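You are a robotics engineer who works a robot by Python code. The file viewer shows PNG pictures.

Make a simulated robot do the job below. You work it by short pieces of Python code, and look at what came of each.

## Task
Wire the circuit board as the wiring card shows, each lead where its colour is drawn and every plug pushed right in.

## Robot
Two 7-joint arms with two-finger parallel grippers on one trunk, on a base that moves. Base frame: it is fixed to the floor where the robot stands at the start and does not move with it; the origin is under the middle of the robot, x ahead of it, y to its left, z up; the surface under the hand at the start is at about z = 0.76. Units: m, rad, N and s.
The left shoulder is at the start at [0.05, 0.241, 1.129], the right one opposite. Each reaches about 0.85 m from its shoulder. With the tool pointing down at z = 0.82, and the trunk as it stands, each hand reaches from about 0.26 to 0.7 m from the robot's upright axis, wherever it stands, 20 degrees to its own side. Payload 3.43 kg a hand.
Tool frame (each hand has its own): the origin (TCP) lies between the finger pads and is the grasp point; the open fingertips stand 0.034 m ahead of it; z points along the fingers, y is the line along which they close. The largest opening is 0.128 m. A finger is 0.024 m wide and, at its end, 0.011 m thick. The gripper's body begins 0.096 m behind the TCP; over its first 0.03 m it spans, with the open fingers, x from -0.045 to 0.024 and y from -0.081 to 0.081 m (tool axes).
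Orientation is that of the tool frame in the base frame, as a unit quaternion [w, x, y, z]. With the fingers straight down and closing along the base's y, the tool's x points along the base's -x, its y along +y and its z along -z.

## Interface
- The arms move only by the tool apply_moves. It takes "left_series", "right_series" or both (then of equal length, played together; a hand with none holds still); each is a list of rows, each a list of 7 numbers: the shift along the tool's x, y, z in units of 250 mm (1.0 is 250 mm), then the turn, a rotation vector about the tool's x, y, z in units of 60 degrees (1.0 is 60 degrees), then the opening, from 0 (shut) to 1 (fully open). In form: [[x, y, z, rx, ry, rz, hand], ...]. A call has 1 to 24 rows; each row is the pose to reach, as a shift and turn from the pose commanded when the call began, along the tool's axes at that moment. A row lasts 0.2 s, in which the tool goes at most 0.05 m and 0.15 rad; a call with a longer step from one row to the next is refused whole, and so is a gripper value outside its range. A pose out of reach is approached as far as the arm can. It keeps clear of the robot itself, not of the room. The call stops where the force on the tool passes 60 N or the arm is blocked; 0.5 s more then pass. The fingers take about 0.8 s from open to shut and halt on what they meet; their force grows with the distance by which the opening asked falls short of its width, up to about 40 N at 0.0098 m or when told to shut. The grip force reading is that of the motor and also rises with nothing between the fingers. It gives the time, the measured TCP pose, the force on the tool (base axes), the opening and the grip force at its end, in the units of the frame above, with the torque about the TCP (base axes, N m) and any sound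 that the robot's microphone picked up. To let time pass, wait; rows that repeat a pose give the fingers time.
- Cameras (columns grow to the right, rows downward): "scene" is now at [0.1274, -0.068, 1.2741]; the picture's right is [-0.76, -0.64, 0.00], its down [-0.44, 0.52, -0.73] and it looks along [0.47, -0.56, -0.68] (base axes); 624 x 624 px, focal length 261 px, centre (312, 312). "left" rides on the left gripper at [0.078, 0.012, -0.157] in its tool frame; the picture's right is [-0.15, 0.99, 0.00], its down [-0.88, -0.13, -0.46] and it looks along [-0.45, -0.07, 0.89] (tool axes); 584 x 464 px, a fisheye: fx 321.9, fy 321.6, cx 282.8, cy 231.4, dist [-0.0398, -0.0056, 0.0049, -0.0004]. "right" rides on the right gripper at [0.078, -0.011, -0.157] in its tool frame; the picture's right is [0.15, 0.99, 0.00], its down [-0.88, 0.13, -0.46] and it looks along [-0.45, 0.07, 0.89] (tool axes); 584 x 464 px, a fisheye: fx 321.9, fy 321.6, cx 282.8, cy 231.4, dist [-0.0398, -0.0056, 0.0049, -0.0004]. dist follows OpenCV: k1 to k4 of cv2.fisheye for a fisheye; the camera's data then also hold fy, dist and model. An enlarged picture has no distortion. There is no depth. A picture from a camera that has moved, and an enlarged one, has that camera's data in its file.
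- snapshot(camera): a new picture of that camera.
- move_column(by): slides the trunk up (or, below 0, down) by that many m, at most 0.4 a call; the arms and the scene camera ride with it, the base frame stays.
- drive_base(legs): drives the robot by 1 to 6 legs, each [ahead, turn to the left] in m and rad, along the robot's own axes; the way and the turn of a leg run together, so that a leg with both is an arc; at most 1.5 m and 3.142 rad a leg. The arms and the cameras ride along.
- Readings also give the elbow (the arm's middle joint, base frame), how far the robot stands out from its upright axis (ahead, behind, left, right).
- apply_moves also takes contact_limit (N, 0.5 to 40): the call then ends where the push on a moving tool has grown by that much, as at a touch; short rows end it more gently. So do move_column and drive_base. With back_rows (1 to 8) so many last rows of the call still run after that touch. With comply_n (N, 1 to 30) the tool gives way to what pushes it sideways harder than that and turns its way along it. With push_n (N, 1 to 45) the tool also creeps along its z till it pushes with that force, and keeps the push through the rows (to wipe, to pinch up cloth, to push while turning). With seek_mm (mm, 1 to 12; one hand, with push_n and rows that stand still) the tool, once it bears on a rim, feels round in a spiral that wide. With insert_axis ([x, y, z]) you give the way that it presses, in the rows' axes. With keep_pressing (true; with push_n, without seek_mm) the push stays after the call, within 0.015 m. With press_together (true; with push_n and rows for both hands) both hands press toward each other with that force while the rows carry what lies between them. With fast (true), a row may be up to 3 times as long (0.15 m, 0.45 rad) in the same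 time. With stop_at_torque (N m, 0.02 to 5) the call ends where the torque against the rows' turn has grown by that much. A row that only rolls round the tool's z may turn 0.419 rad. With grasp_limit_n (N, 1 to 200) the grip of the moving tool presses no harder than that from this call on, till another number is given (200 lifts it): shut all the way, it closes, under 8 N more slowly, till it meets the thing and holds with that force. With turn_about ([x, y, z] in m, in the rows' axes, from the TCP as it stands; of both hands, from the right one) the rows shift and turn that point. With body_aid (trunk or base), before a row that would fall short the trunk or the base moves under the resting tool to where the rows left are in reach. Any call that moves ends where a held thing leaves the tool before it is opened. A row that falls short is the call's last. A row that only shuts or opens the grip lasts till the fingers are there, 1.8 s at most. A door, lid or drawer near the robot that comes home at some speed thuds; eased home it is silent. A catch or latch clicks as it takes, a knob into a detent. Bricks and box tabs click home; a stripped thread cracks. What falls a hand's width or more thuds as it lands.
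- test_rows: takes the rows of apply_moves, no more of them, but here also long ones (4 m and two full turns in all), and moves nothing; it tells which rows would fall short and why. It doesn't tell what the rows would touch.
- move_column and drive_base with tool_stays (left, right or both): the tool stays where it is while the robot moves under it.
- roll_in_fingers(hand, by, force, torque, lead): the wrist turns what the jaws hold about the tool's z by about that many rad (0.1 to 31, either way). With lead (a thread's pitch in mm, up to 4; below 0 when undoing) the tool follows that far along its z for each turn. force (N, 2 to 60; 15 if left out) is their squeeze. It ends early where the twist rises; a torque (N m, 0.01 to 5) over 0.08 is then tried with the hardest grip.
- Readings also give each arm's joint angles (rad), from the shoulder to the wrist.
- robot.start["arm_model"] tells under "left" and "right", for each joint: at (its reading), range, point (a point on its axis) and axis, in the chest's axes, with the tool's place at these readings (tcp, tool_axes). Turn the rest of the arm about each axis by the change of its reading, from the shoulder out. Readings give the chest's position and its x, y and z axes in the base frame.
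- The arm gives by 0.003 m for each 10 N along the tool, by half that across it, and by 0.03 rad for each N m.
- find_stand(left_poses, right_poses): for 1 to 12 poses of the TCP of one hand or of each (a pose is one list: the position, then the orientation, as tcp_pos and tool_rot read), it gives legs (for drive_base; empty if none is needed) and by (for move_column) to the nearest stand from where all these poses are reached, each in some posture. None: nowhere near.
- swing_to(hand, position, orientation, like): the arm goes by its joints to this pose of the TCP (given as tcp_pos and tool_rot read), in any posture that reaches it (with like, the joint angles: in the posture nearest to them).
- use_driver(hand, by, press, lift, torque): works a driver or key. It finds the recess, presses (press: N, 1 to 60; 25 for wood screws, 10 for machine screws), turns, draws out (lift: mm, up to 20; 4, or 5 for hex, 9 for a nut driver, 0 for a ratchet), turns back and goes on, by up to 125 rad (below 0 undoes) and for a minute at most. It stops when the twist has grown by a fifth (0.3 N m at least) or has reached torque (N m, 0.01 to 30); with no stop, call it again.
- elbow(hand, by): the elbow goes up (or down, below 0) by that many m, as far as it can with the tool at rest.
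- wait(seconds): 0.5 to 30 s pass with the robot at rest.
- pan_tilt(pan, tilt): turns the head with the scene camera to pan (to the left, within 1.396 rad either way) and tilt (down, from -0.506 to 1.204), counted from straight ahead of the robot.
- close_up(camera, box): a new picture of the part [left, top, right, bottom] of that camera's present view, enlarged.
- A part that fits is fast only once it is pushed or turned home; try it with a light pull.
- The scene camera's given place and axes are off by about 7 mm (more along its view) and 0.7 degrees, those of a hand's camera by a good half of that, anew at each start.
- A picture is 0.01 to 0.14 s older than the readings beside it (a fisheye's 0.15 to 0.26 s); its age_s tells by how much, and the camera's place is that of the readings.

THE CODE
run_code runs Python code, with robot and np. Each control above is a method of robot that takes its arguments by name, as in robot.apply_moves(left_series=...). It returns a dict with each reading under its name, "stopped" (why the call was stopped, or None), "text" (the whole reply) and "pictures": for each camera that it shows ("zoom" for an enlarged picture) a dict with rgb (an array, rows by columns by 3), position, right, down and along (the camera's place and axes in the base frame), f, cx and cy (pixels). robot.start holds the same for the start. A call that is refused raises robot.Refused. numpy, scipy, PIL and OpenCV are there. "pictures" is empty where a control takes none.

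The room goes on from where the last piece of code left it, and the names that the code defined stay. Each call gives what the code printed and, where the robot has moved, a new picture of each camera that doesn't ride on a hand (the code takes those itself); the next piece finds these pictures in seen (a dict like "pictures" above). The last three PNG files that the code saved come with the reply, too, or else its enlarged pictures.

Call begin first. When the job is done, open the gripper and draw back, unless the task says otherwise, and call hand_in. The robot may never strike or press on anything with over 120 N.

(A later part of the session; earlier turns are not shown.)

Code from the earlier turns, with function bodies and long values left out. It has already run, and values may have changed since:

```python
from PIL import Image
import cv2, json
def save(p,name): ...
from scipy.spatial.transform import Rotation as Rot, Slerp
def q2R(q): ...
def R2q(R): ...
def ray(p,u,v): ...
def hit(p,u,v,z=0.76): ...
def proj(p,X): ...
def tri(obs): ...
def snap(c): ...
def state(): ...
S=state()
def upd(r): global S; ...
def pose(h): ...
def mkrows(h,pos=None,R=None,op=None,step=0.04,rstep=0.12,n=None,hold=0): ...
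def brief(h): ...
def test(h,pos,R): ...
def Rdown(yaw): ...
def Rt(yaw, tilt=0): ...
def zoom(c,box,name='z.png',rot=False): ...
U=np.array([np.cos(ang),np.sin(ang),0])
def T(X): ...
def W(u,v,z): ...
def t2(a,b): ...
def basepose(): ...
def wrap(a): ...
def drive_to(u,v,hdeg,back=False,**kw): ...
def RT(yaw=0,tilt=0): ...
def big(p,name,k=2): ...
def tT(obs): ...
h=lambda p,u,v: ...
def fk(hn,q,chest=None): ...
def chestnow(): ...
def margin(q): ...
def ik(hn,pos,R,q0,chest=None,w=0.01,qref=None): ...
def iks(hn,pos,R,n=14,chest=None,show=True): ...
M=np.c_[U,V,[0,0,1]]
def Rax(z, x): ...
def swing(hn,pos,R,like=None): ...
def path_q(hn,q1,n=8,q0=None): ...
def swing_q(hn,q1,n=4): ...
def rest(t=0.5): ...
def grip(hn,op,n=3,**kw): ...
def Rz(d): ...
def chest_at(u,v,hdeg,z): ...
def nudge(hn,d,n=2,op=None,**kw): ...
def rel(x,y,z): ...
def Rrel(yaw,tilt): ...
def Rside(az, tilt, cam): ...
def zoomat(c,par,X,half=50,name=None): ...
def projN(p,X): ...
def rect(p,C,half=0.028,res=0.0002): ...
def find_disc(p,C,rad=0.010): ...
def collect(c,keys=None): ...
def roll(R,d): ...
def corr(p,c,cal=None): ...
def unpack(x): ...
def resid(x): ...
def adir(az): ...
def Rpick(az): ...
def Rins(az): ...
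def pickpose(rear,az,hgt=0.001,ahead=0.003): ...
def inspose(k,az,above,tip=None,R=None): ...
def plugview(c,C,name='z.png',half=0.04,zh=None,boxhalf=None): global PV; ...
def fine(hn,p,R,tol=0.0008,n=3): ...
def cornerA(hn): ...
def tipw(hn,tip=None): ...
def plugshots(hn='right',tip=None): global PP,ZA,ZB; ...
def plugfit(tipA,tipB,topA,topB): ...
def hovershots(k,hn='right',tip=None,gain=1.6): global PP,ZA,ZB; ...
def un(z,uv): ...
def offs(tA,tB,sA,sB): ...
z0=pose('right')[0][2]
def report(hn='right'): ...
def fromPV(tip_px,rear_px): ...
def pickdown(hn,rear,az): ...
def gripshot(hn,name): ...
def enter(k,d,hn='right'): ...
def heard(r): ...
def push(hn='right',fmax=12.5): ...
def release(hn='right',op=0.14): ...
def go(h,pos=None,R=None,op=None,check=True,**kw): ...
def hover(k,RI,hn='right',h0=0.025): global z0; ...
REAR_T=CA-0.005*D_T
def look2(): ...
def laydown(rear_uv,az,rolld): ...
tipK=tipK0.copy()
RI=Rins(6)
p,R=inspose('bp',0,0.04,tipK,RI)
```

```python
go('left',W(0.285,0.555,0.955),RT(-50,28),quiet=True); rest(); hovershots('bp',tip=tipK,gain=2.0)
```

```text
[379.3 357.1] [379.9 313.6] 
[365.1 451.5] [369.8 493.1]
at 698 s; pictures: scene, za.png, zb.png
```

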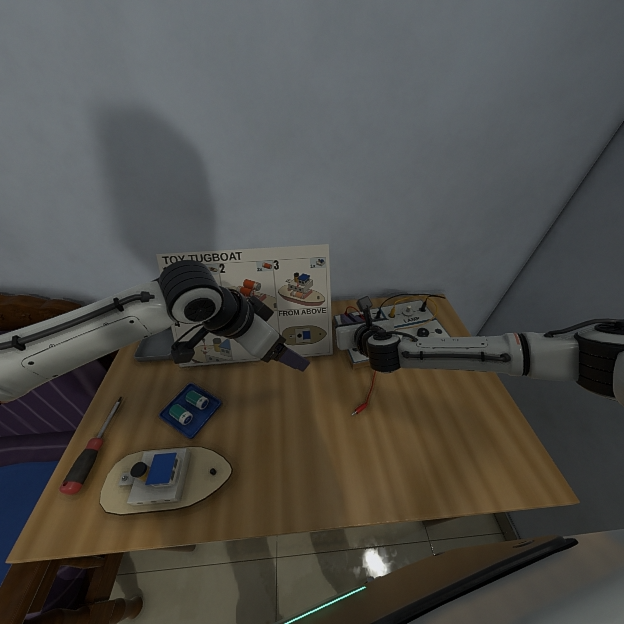

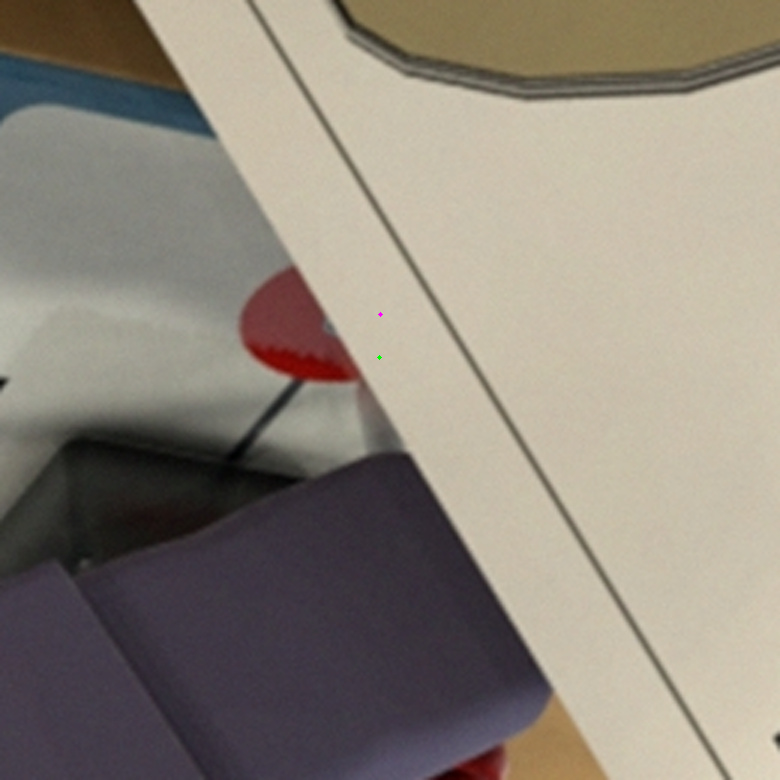

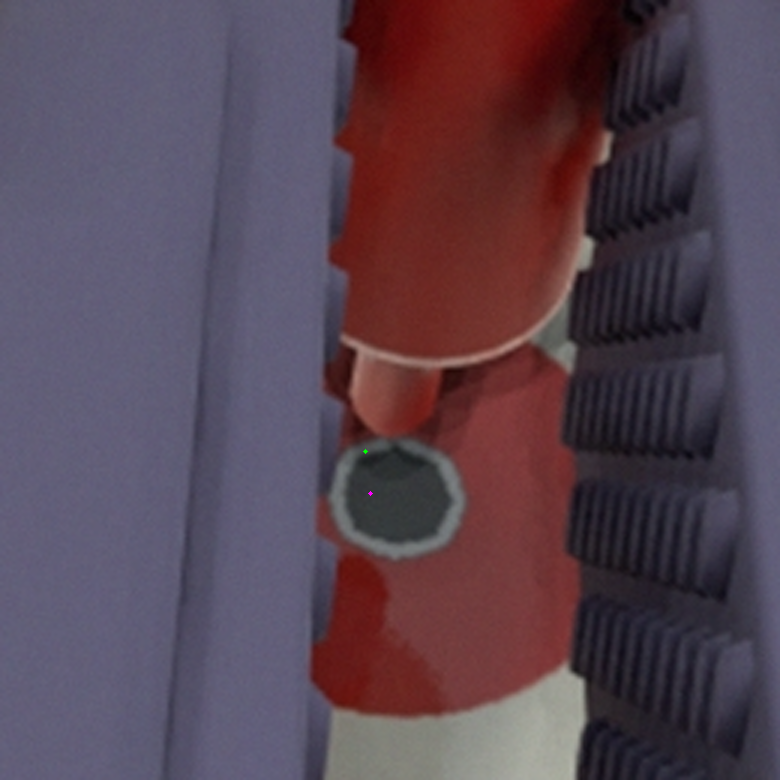

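```python
go('left',W(0.30,0.55,1.03),RT(-45,22),quiet=True)
go('left',W(0.32,0.50,1.02),RT(-42,20),quiet=True); rest(); hovershots('bp',tip=tipK,gain=2.0)
```

```text
[377.7 351.8] [383.  328.3] 
[363.6 467. ] [369.8 493.1]
at 701 s; pictures: scene, za.png, zb.png
```

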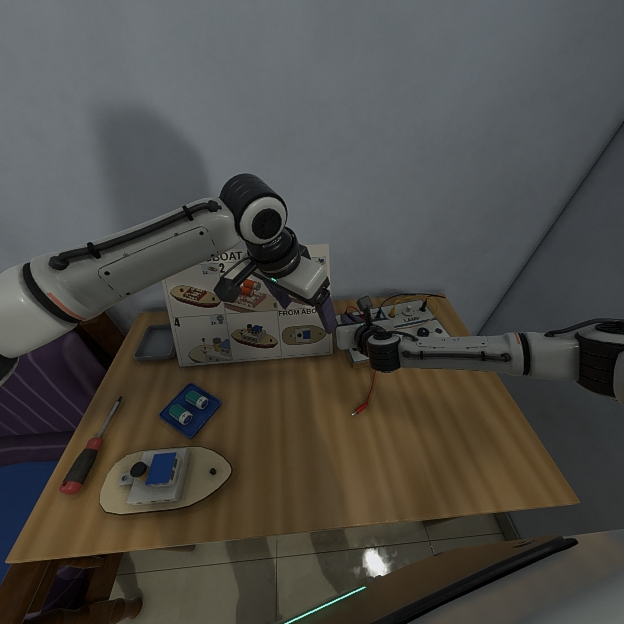

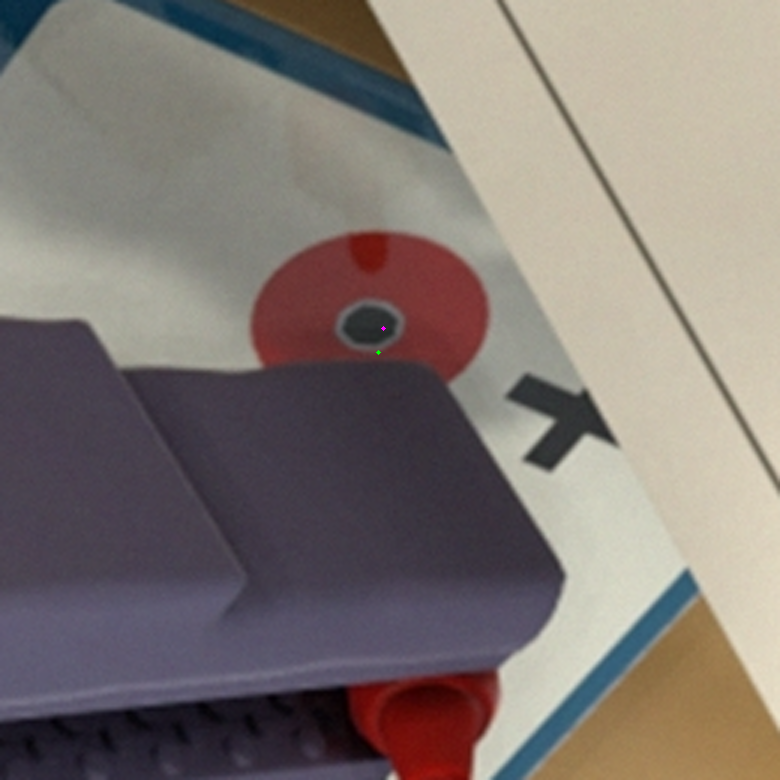

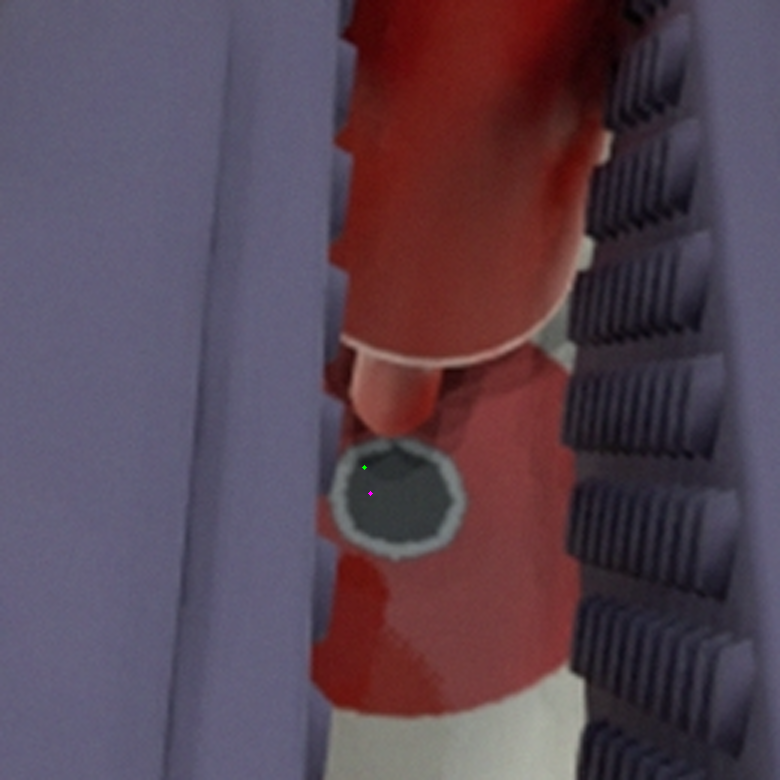

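```python
def offs1(tB,sB,hgt):
    Xs=hit(*un(ZB,sB),0.7913); Xt=hit(*un(ZB,tB),0.7913+hgt); d=Xs-Xt; print(np.round(M.T@d*1000,2)); return d
print(z0,pose('right')[0][2])
hg=0.5*(z0+pose('right')[0][2])-0.8372
d=offs1((391,426),(398,497),hg)
go('left',W(0.325,0.525,0.995),RT(-48,22),quiet=True)
nudge('right',[d[0],d[1],d[2]+0.002],n=3); report()
hovershots('bp',tip=tipK,gain=2.0)
```

```text
0.8436 0.843
[ 0.48 -0.91 -6.1 ]
dz -2.7 T [442.2 374.6 840.9] F [-0.2 -0.  -0.2] w 0.0098
[378.7 346.3] [381.2 321.7] 
[392.8 470.4] [370.9 495.2]
at 703 s; pictures: scene, za.png, zb.png
```

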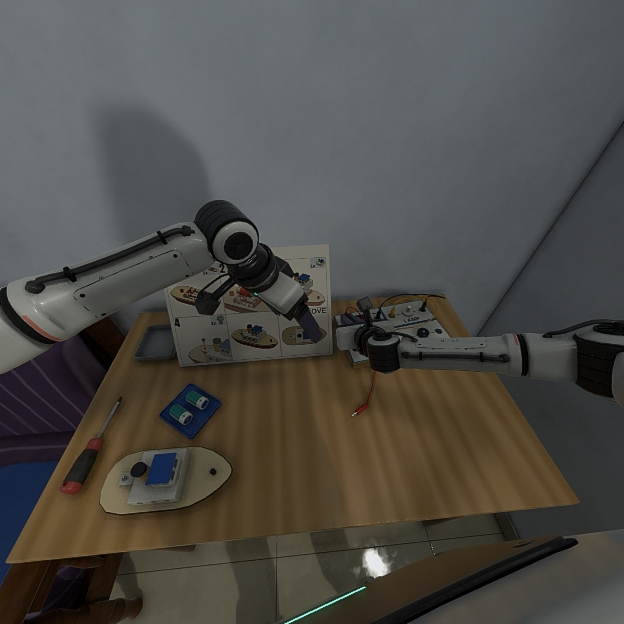

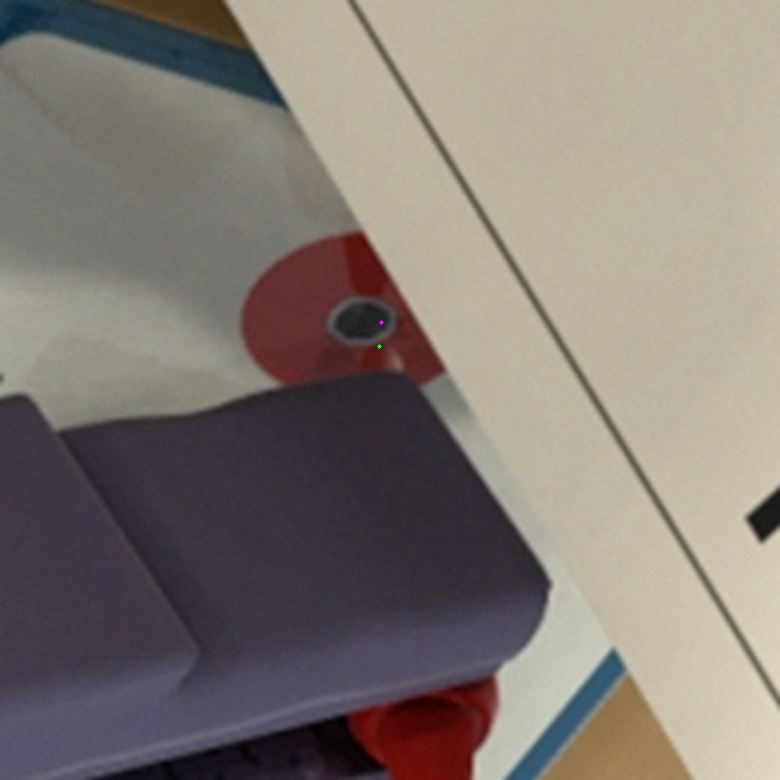

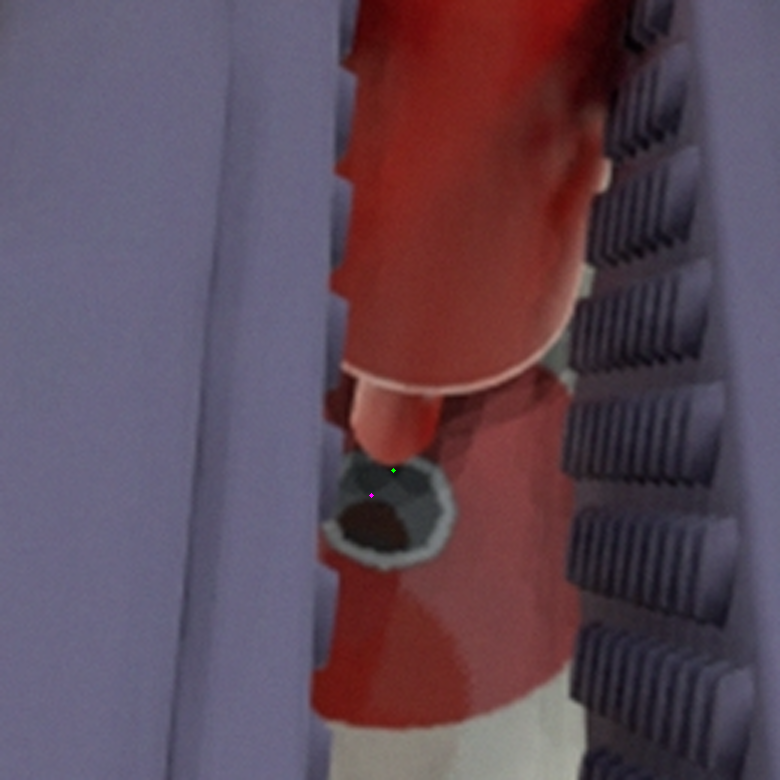

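```python
d=offs((378,348),(390,453),(362,321),(388,509))
nudge('right',[d[0],d[1],min(0,d[2]+0.002)],n=2); report()
nudge('right',[0,0,-0.007],n=7,contact_limit=4); report()
hovershots('bp',tip=tipK,gain=2.0)
```

```text
socket-tip (u,v,z) mm [-0.94 -0.41 -2.93] res [array([1.1, 0.8]), array([-0.4,  2.6])] [array([1.3, 1. ]), array([-0.5,  3.2])] socket [0.4705 0.3763 0.7918] tip tool [-0.0235  0.0008  0.0494]
dz -4.1 T [441.5 374.7 839.5] F [0.1 0.6 0. ] w 0.0098
dz -11.4 T [440.6 375.  832.2] F [ 0.2 -0.5  2. ] w 0.0097
[360.1 263. ] [383.1 321.4] 
[349.9 611. ] [367.4 498.4]
at 707 s; pictures: scene, za.png, zb.png
```

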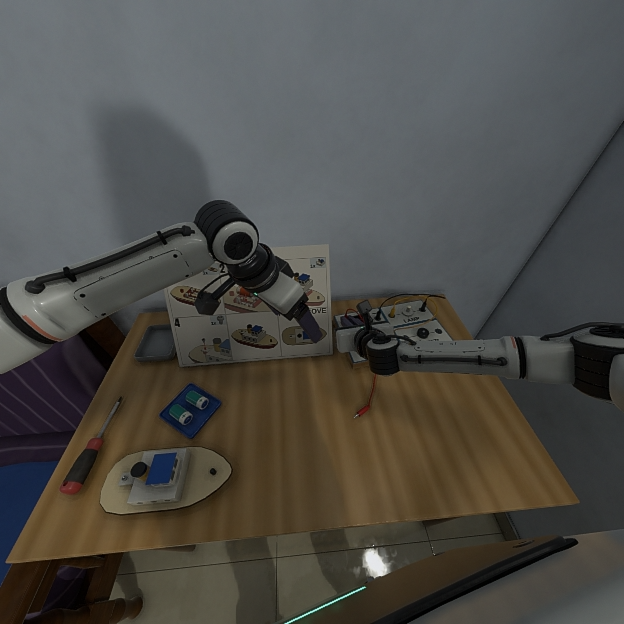

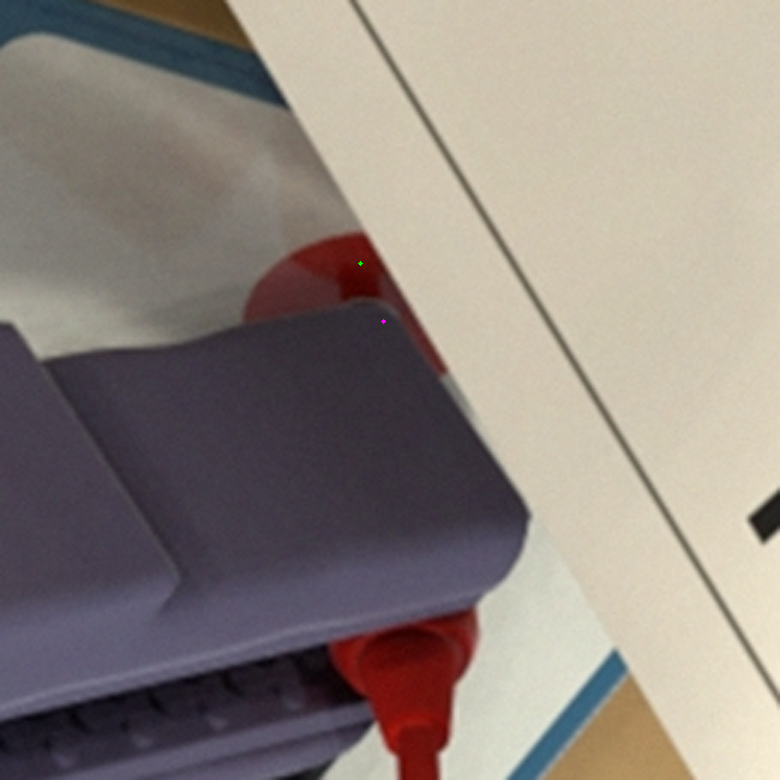

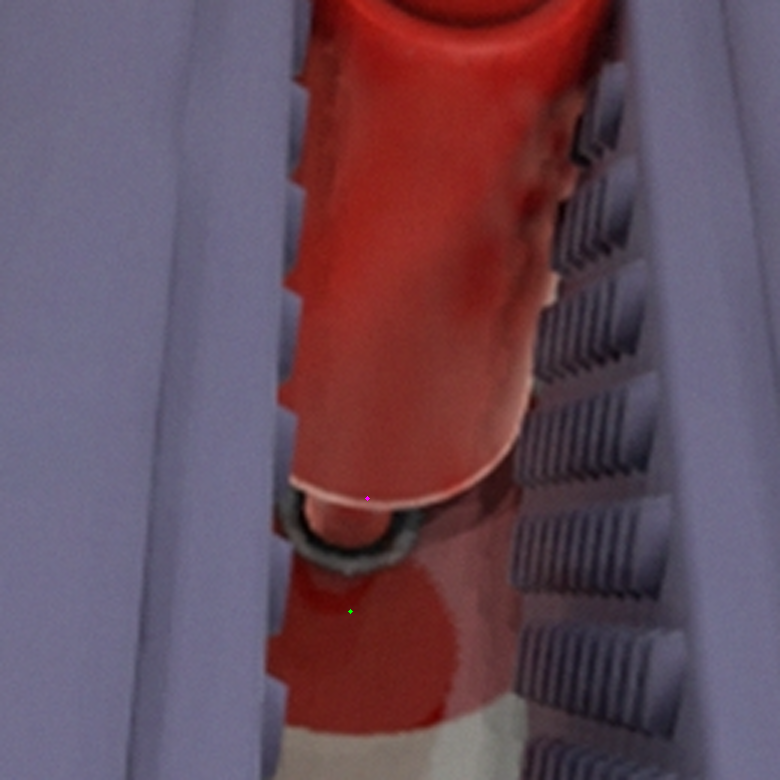

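```python
ok=push()
go('left',W(0.25,0.66,1.02),RT(-60,28),quiet=True)
if ok: release()
hovershots('bp',tip=tipK); save(snap('right'),'r.png')
if ok:
    p,R=pose('right'); go('right',p-0.02*U+[0,0,0.08],step=0.02,quiet=True); rest()
    Ps=snap('scene'); Z=plugview('left',hit(Ps,363,411,0.766),'l.png',half=0.07)
```

```text
dz -13.1 T [440.3 373.3 830.5] F [0.6 1.5 2. ] w 0.0097
dz -14.4 T [440.8 374.5 829.2] F [-0.4  1.3  4.4] w 0.0097
dz -16.1 T [440.  374.4 827.5] F [-1.3 -0.2  6.8] w 0.0097
dz -20.7 T [440.2 373.9 822.9] F [-0.2  0.7  6.6] w 0.0097
['heard: snap']
dz -20.8 T [440.2 373.9 822.8] F [-2.5  0.5 10.5] w 0.0097
dz -21.2 T [440.5 373.9 822.4] F [-3.5 -0.3 14.3] w 0.0097
dz -21.1 T [441.2 373.8 822.5] F [-1.8 -0.2  8. ] w 0.0097
right pos [ 0.7028 -0.5513  0.8276] q [0.062, 0.867, -0.114, 0.481] F [0.0, -0.3, -0.3] w 0.0177 g 0.1 t 722.5
[ 50.2 429.8] [381. 331.] 
[ 385.4 1019.6] [373.5 494.6]
at 728 s; pictures: scene, zb.png, r.png, l.png
```

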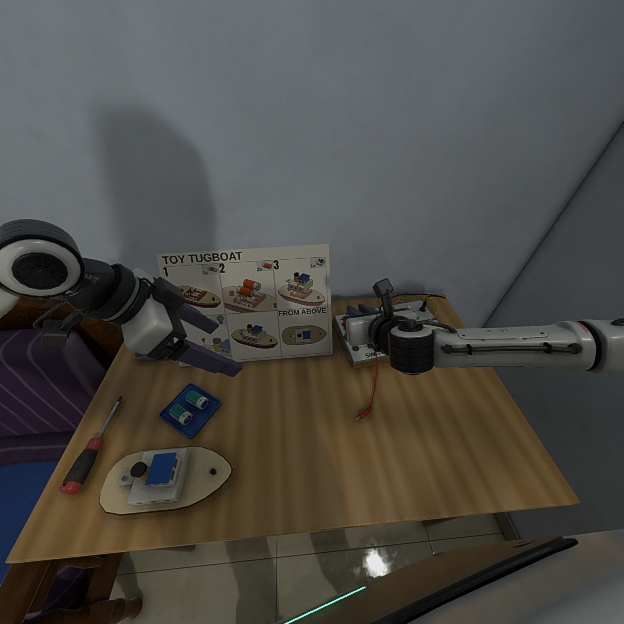

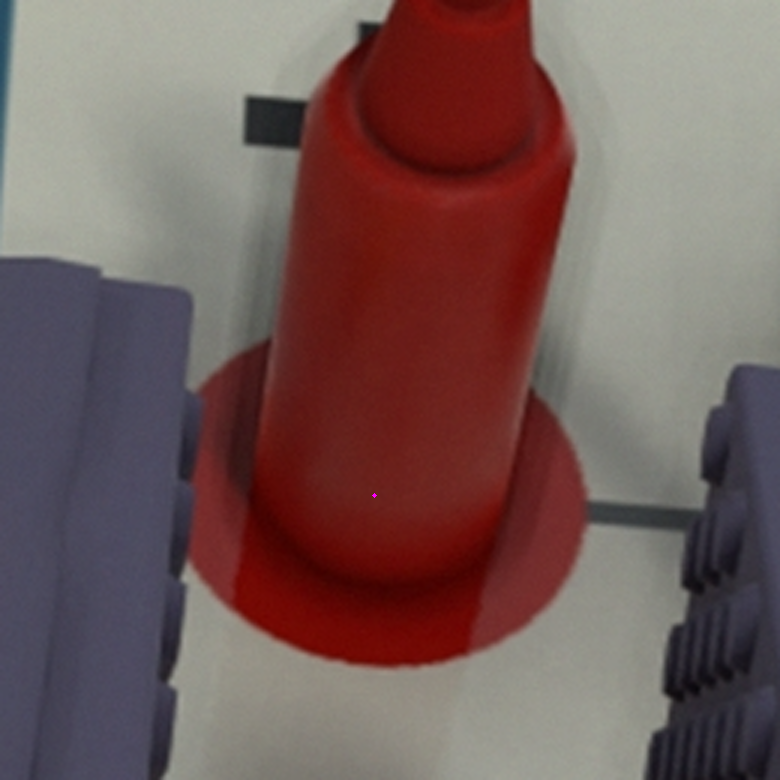

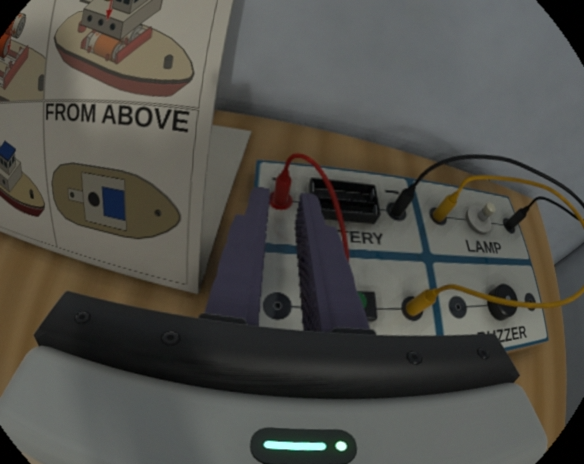

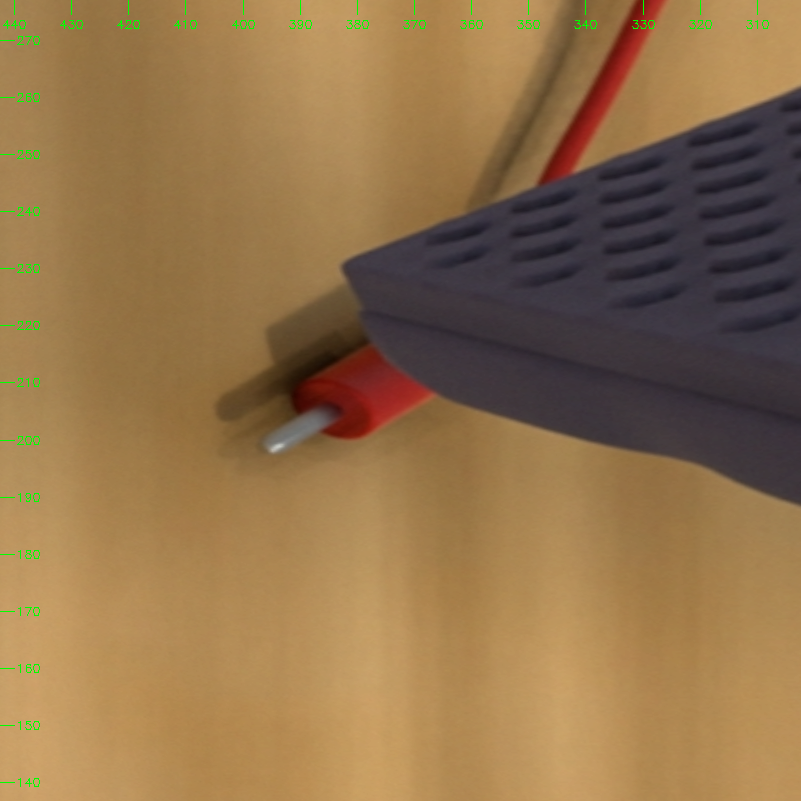

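```python
rear=W(0.219,0.359,0); az=118
go('right',W(0.33,0.35,0.95),step=0.02,quiet=True)
p,R=pickpose(rear,az,0.09)
go('right',p,R,op=0.3,step=0.025,rstep=0.1,quiet=True); rest(); print(S['right_joint angles'])
save(snap('right'),'r.png')
Z=plugview('right',rear+adir(az)*0.012+[0,0,0.766])
```

```text
[0.84, 1.15, -1.136, 1.81, 1.789, -1.241, -1.354]
at 734 s; pictures: scene, r.png, z.png
```

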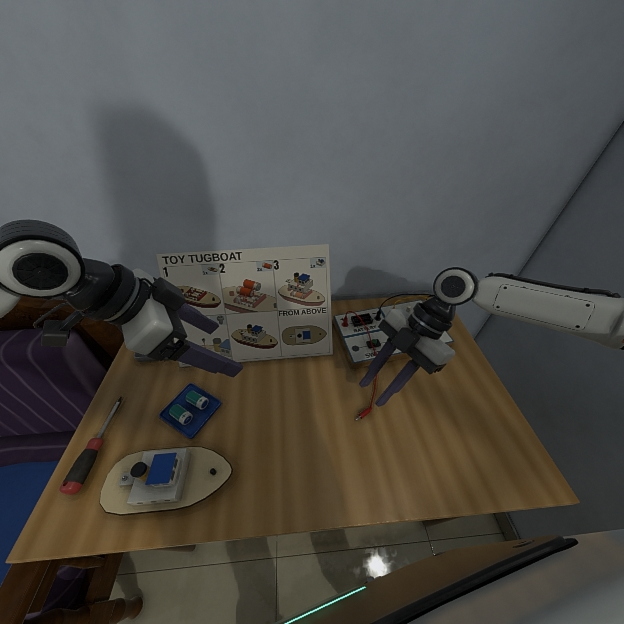

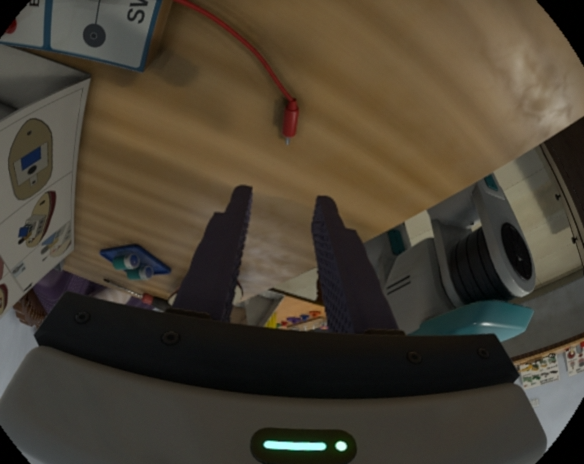

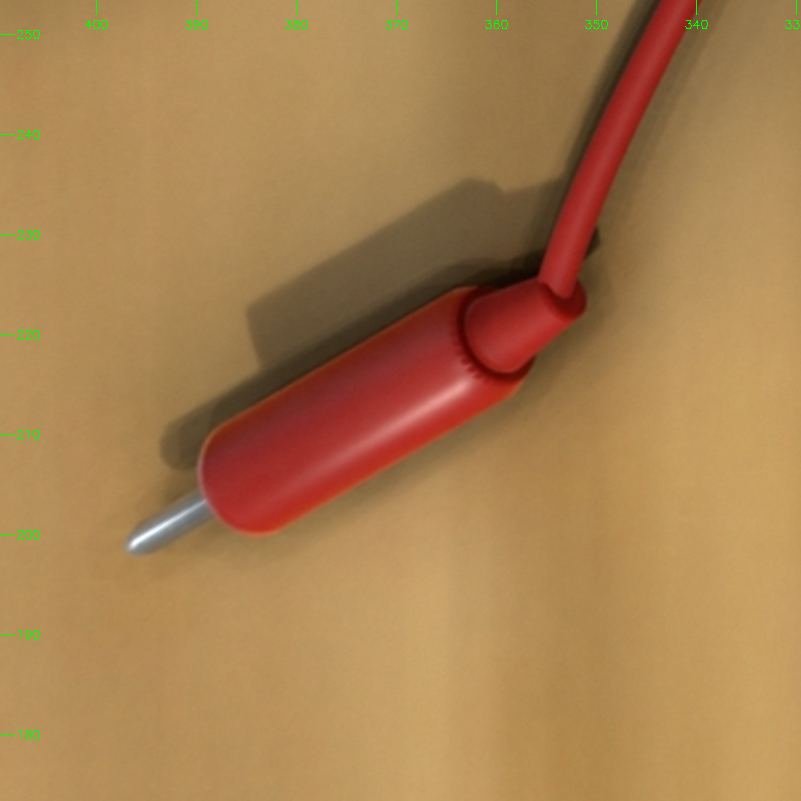

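```python
rear,az=fromPV((127,549),(495,331))
pickdown('right',rear,az)
grip('right',0.0)
p,R=pose('right'); go('right',p+[0,0,0.035]+0.02*U,step=0.012,quiet=True); rest()
Rr=Rpick(165); go('right',W(0.238,0.365,0.81)-Rr@REAR_T,Rr,step=0.012,rstep=0.08,quiet=True); rest(); gripshot('right','z2.png')
laydown((0.236,0.37),165,42)
save(snap('right'),'r.png')
```

```text
rear [0.2203 0.3601 0.766 ] az 120.6 len 0.0428
[0.2198 0.3626 0.7602] [-0.17, 0.17, 0.94] [0.75, 1.019, -1.223, 1.595, 1.738, -1.136, -1.543]
right pos [ 0.4927 -0.4924  0.7963] q [-0.176, 0.737, -0.618, -0.21] F [-1.0, -1.0, 2.8] w 0.0103 g 40.1 t 740.3
[1.127, 0.082, -1.649, 0.471, 1.536, -2.009, -2.014]
plug rear [0.2352 0.3697 0.7768]
right pos [ 0.5254 -0.4709  0.8025] q [0.249, 0.823, -0.37, -0.351] F [-0.3, 0.0, 0.2] w 0.0191 g 0.1 t 753.5
at 758 s; pictures: scene, z2.png, z.png, r.png
```

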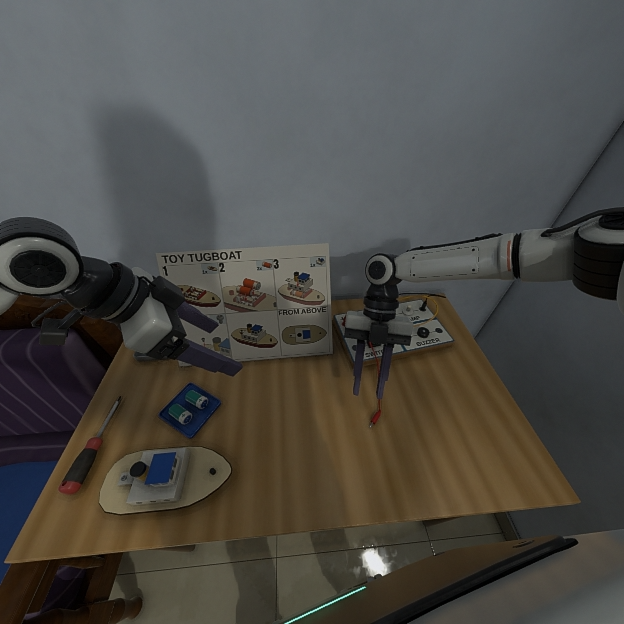

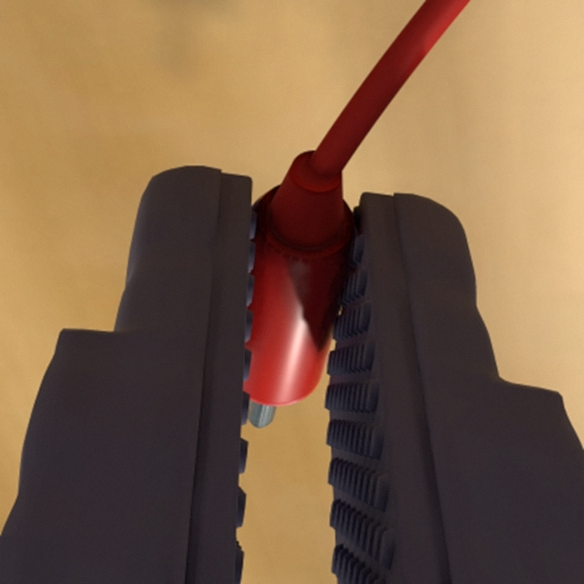

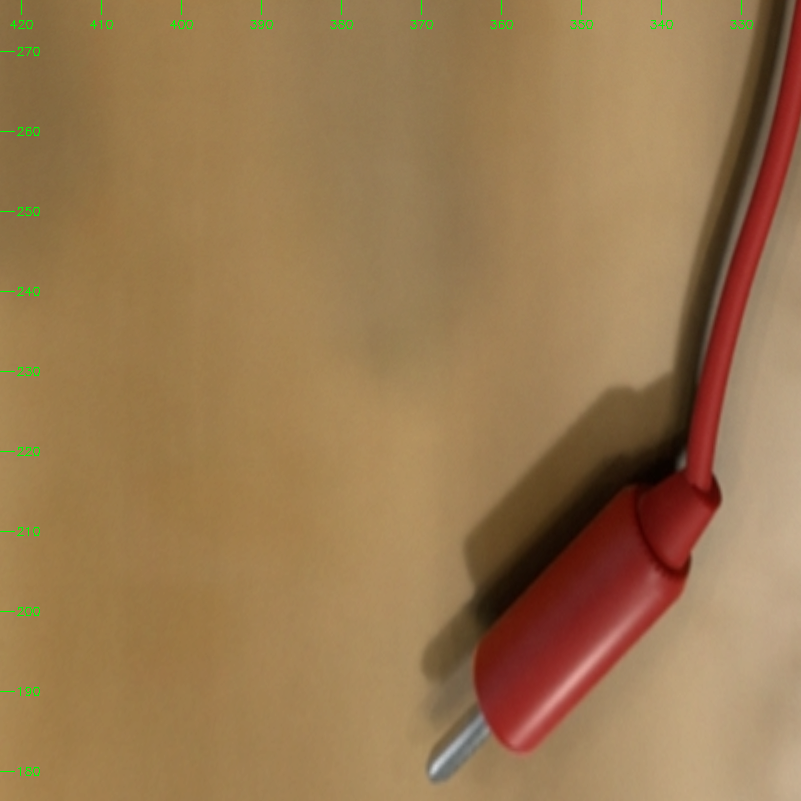

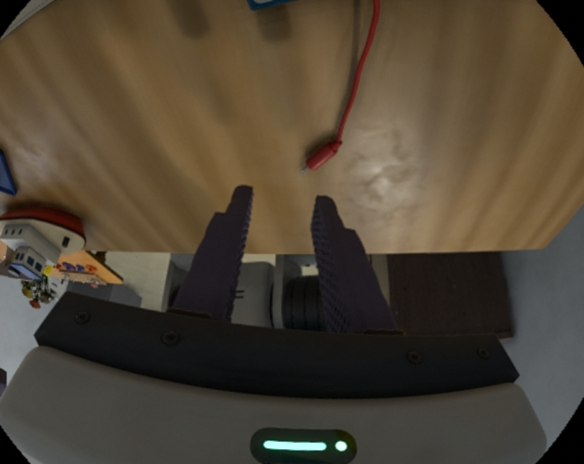

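```python
rear,az=fromPV((432,780),(665,530))
p,R=pickpose(rear,az,0.07); go('right',p,R,quiet=True); rest()
Z=plugview('right',rear+adir(az)*0.015,'z3.png')
```

```text
rear [0.2101 0.3395 0.766 ] az 137.0 len 0.0427
at 760 s; pictures: scene, z3.png
```

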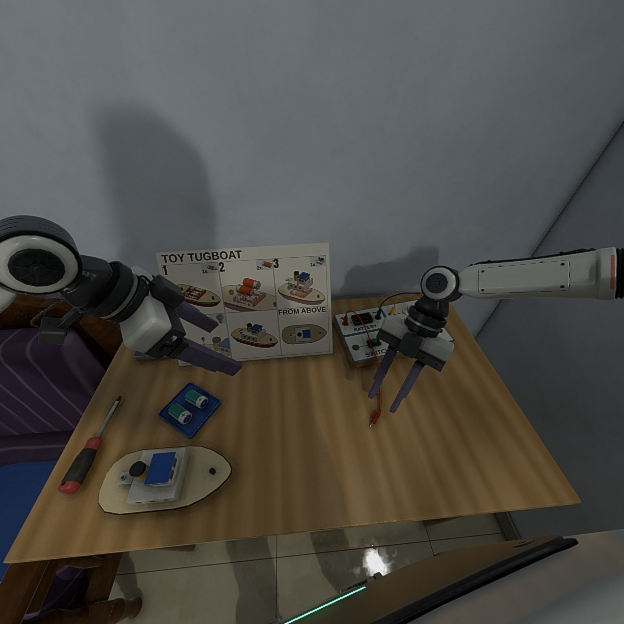

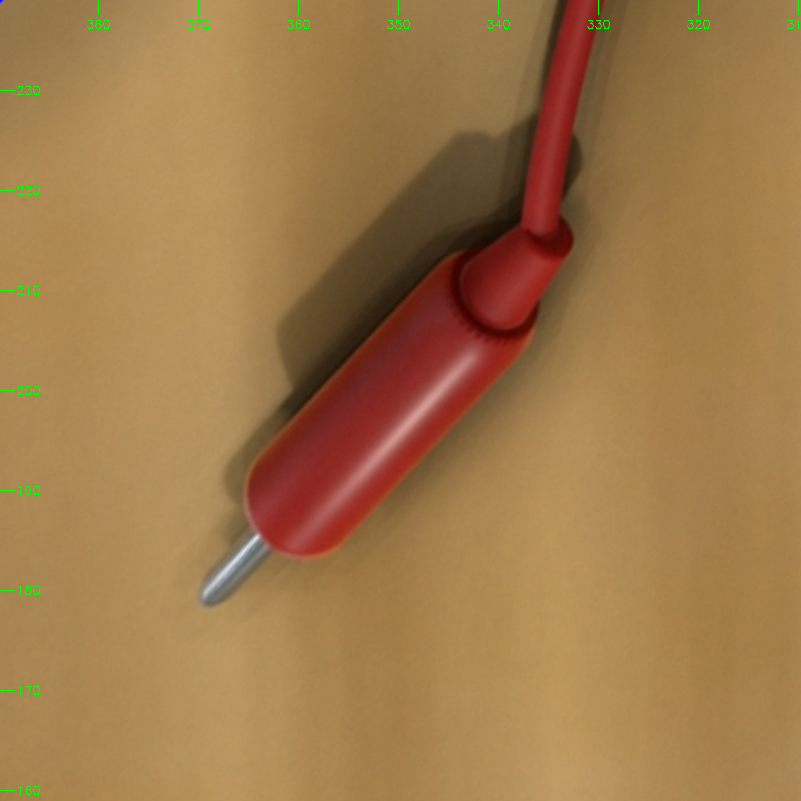

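```python
rear,az=fromPV((202,603),(494,292))
pickdown('right',rear,az)
grip('right',0.0)
p,R=pose('right'); go('right',p+[0,0,0.03]+0.02*U,step=0.012,quiet=True)
Rr=Rpick(165); go('right',W(0.25,0.36,0.84)-Rr@REAR_T,Rr,step=0.012,rstep=0.08,quiet=True); rest(); gripshot('right','z2.png')
C=pose('right')[0]+pose('right')[1]@REAR_T
go('left',W(0.28,0.62,0.97),RT(-80,35),quiet=True); rest()
z=zoomat('left',snap('left'),C+0.06*U,110,'l.png')
```

```text
rear [0.2098 0.3404 0.766 ] az 136.8 len 0.0427
STOPPED: stopped in row 9 (right hand): the force on the tool changed by as much as was asked; the commanded pose now lies on the row's line, as far along as the tool got
[0.208  0.3426 0.7608] [0.6, -0.22, 0.95] [1.381, 0.962, -2.079, 1.541, 2.145, -0.993, -1.934]
right pos [ 0.4763 -0.5058  0.7968] q [-0.15, 0.815, -0.508, -0.233] F [-0.2, -0.7, 0.3] w 0.0097 g 40.2 t 767.0
at 773 s; pictures: scene, z.png, z2.png, l.png
```

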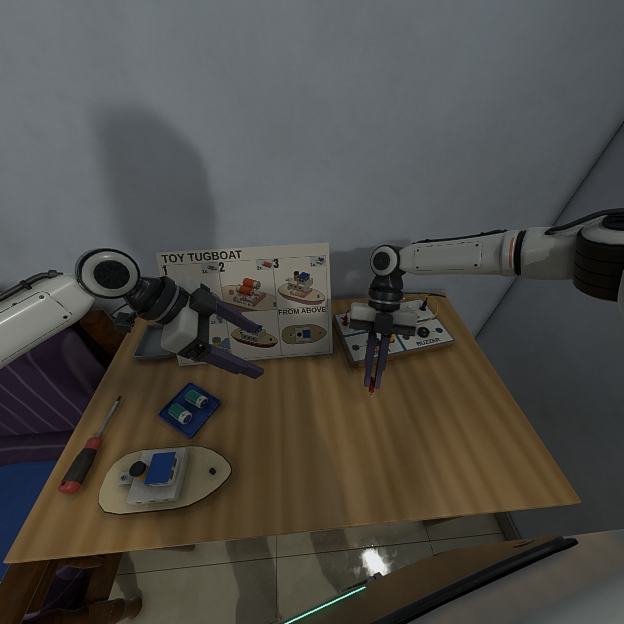

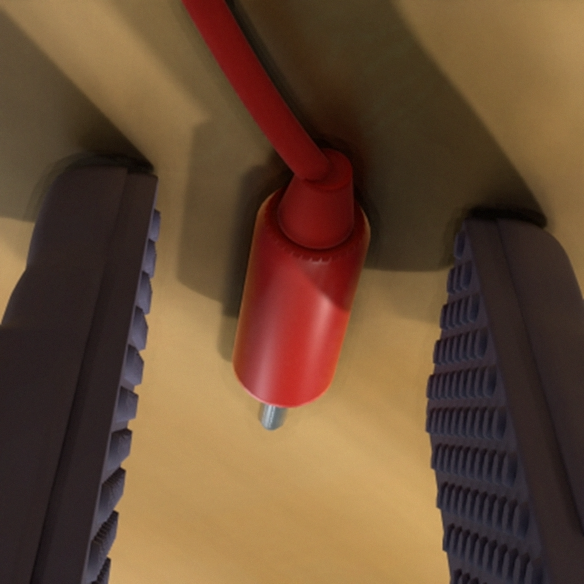

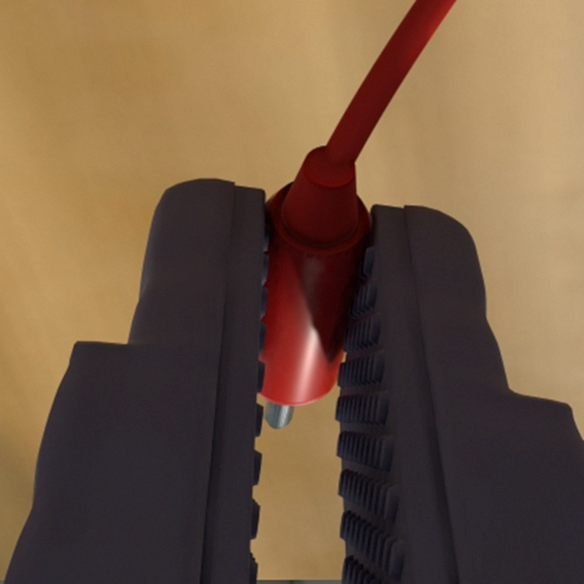

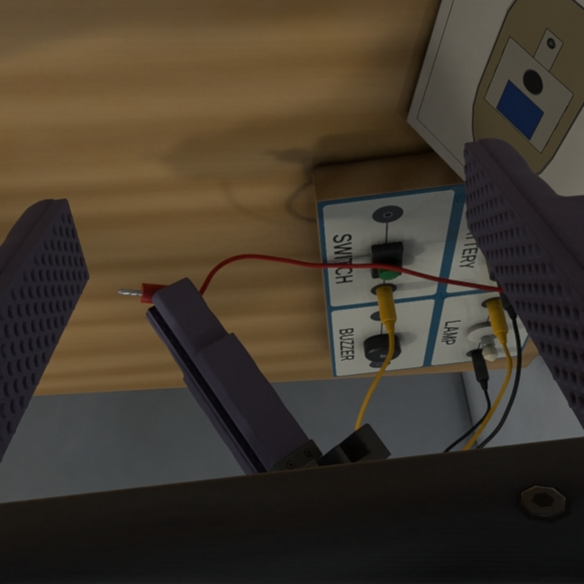

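```python
outs=[]
def rolltest(C,az,angles):
    global outs; outs=[]
    for a in angles:
        Rr=Rot.from_rotvec(adir(az)*np.radians(a)).as_matrix()@Rpick(az)
        try: go('right',C-Rr@REAR_T,Rr,step=0.02,rstep=0.1,quiet=True)
        except RuntimeError as e: print(a,e); continue
        rest(1.0); z=zoomat('right',snap('right'),pose('right')[0]+pose('right')[1]@np.array([0.015,0,0.03]),60)
        outs.append(cv2.resize(z['rgb'],(400,400)))
        z=zoomat('left',snap('left'),C+0.05*U,90); outs.append(cv2.resize(z['rgb'],(400,400)))
        print(a,S['right_joint angles'])
    Image.fromarray(np.vstack([np.hstack(outs[0::2]),np.hstack(outs[1::2])])).save('z.png')
rolltest(W(0.24,0.35,0.835),155,[-65,-35,0,38])
```

```text
-65 [0.094, 0.463, 0.272, 1.337, 1.588, -1.847, -3.004]
-35 [0.208, 0.689, -0.079, 1.55, 1.517, -1.754, -2.477]
0 [0.763, 0.75, -0.813, 1.433, 1.511, -1.85, -1.955]
38 [1.201, 0.358, -1.585, 0.808, 1.707, -2.016, -1.798]
at 786 s; pictures: scene, z.png
```

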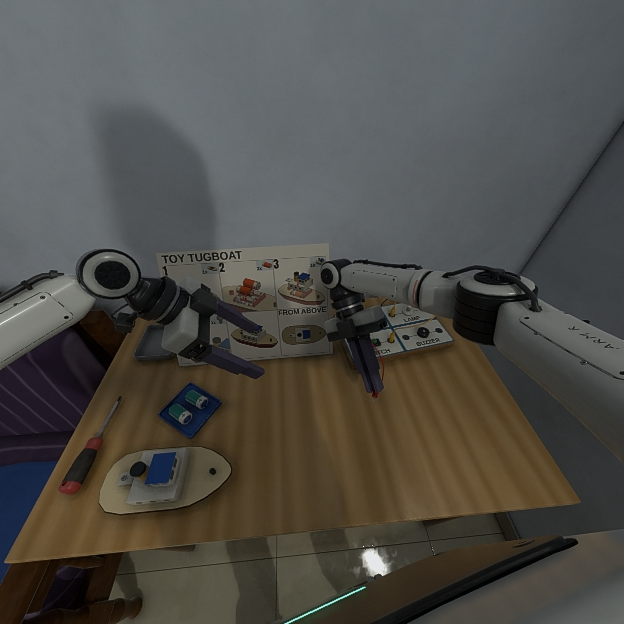

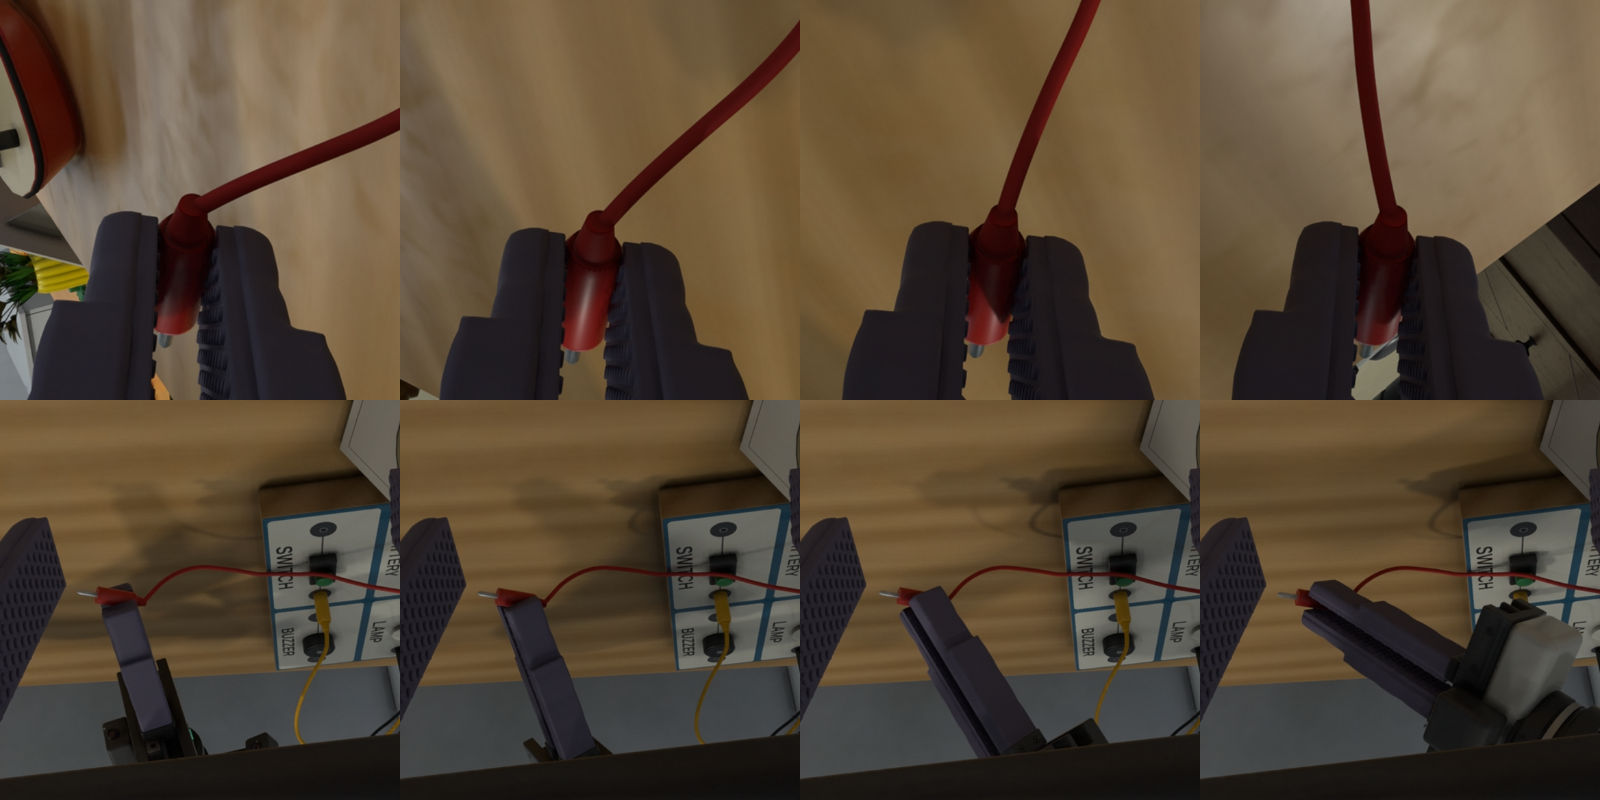

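```python
outs=[]
def look3():
    rest(0.7); C=pose('right')[0]+pose('right')[1]@REAR_T
    z=zoomat('right',snap('right'),pose('right')[0]+pose('right')[1]@np.array([0.015,0,0.03]),60); outs.append(cv2.resize(z['rgb'],(400,400)))
    z=zoomat('left',snap('left'),C+0.05*U,90); outs.append(cv2.resize(z['rgb'],(400,400))); print(T(C),np.round(M.T@np.array(S['right_mean force']),2))
Rr=Rpick(168)
go('right',W(0.235,0.37,0.81)-Rr@REAR_T,Rr,step=0.02,rstep=0.1,quiet=True)
for u_ in [0.21,0.198,0.188,0.24]:
    r=go('right',W(u_,0.37,0.805)-Rr@REAR_T,Rr,step=0.003,contact_limit=2,quiet=True); look3()
Image.fromarray(np.vstack([np.hstack(outs[0::2]),np.hstack(outs[1::2])])).save('z.png')
```

```text
[0.2101 0.3697 0.8054] [ 0.17 -0.26 -0.11]
[0.1975 0.3698 0.8039] [-0.11  0.27 -0.16]
[0.188  0.3692 0.8057] [-0.18 -0.06 -0.16]
[0.2395 0.3697 0.8057] [-0.2   0.16 -0.04]
at 799 s; pictures: scene, z.png
```

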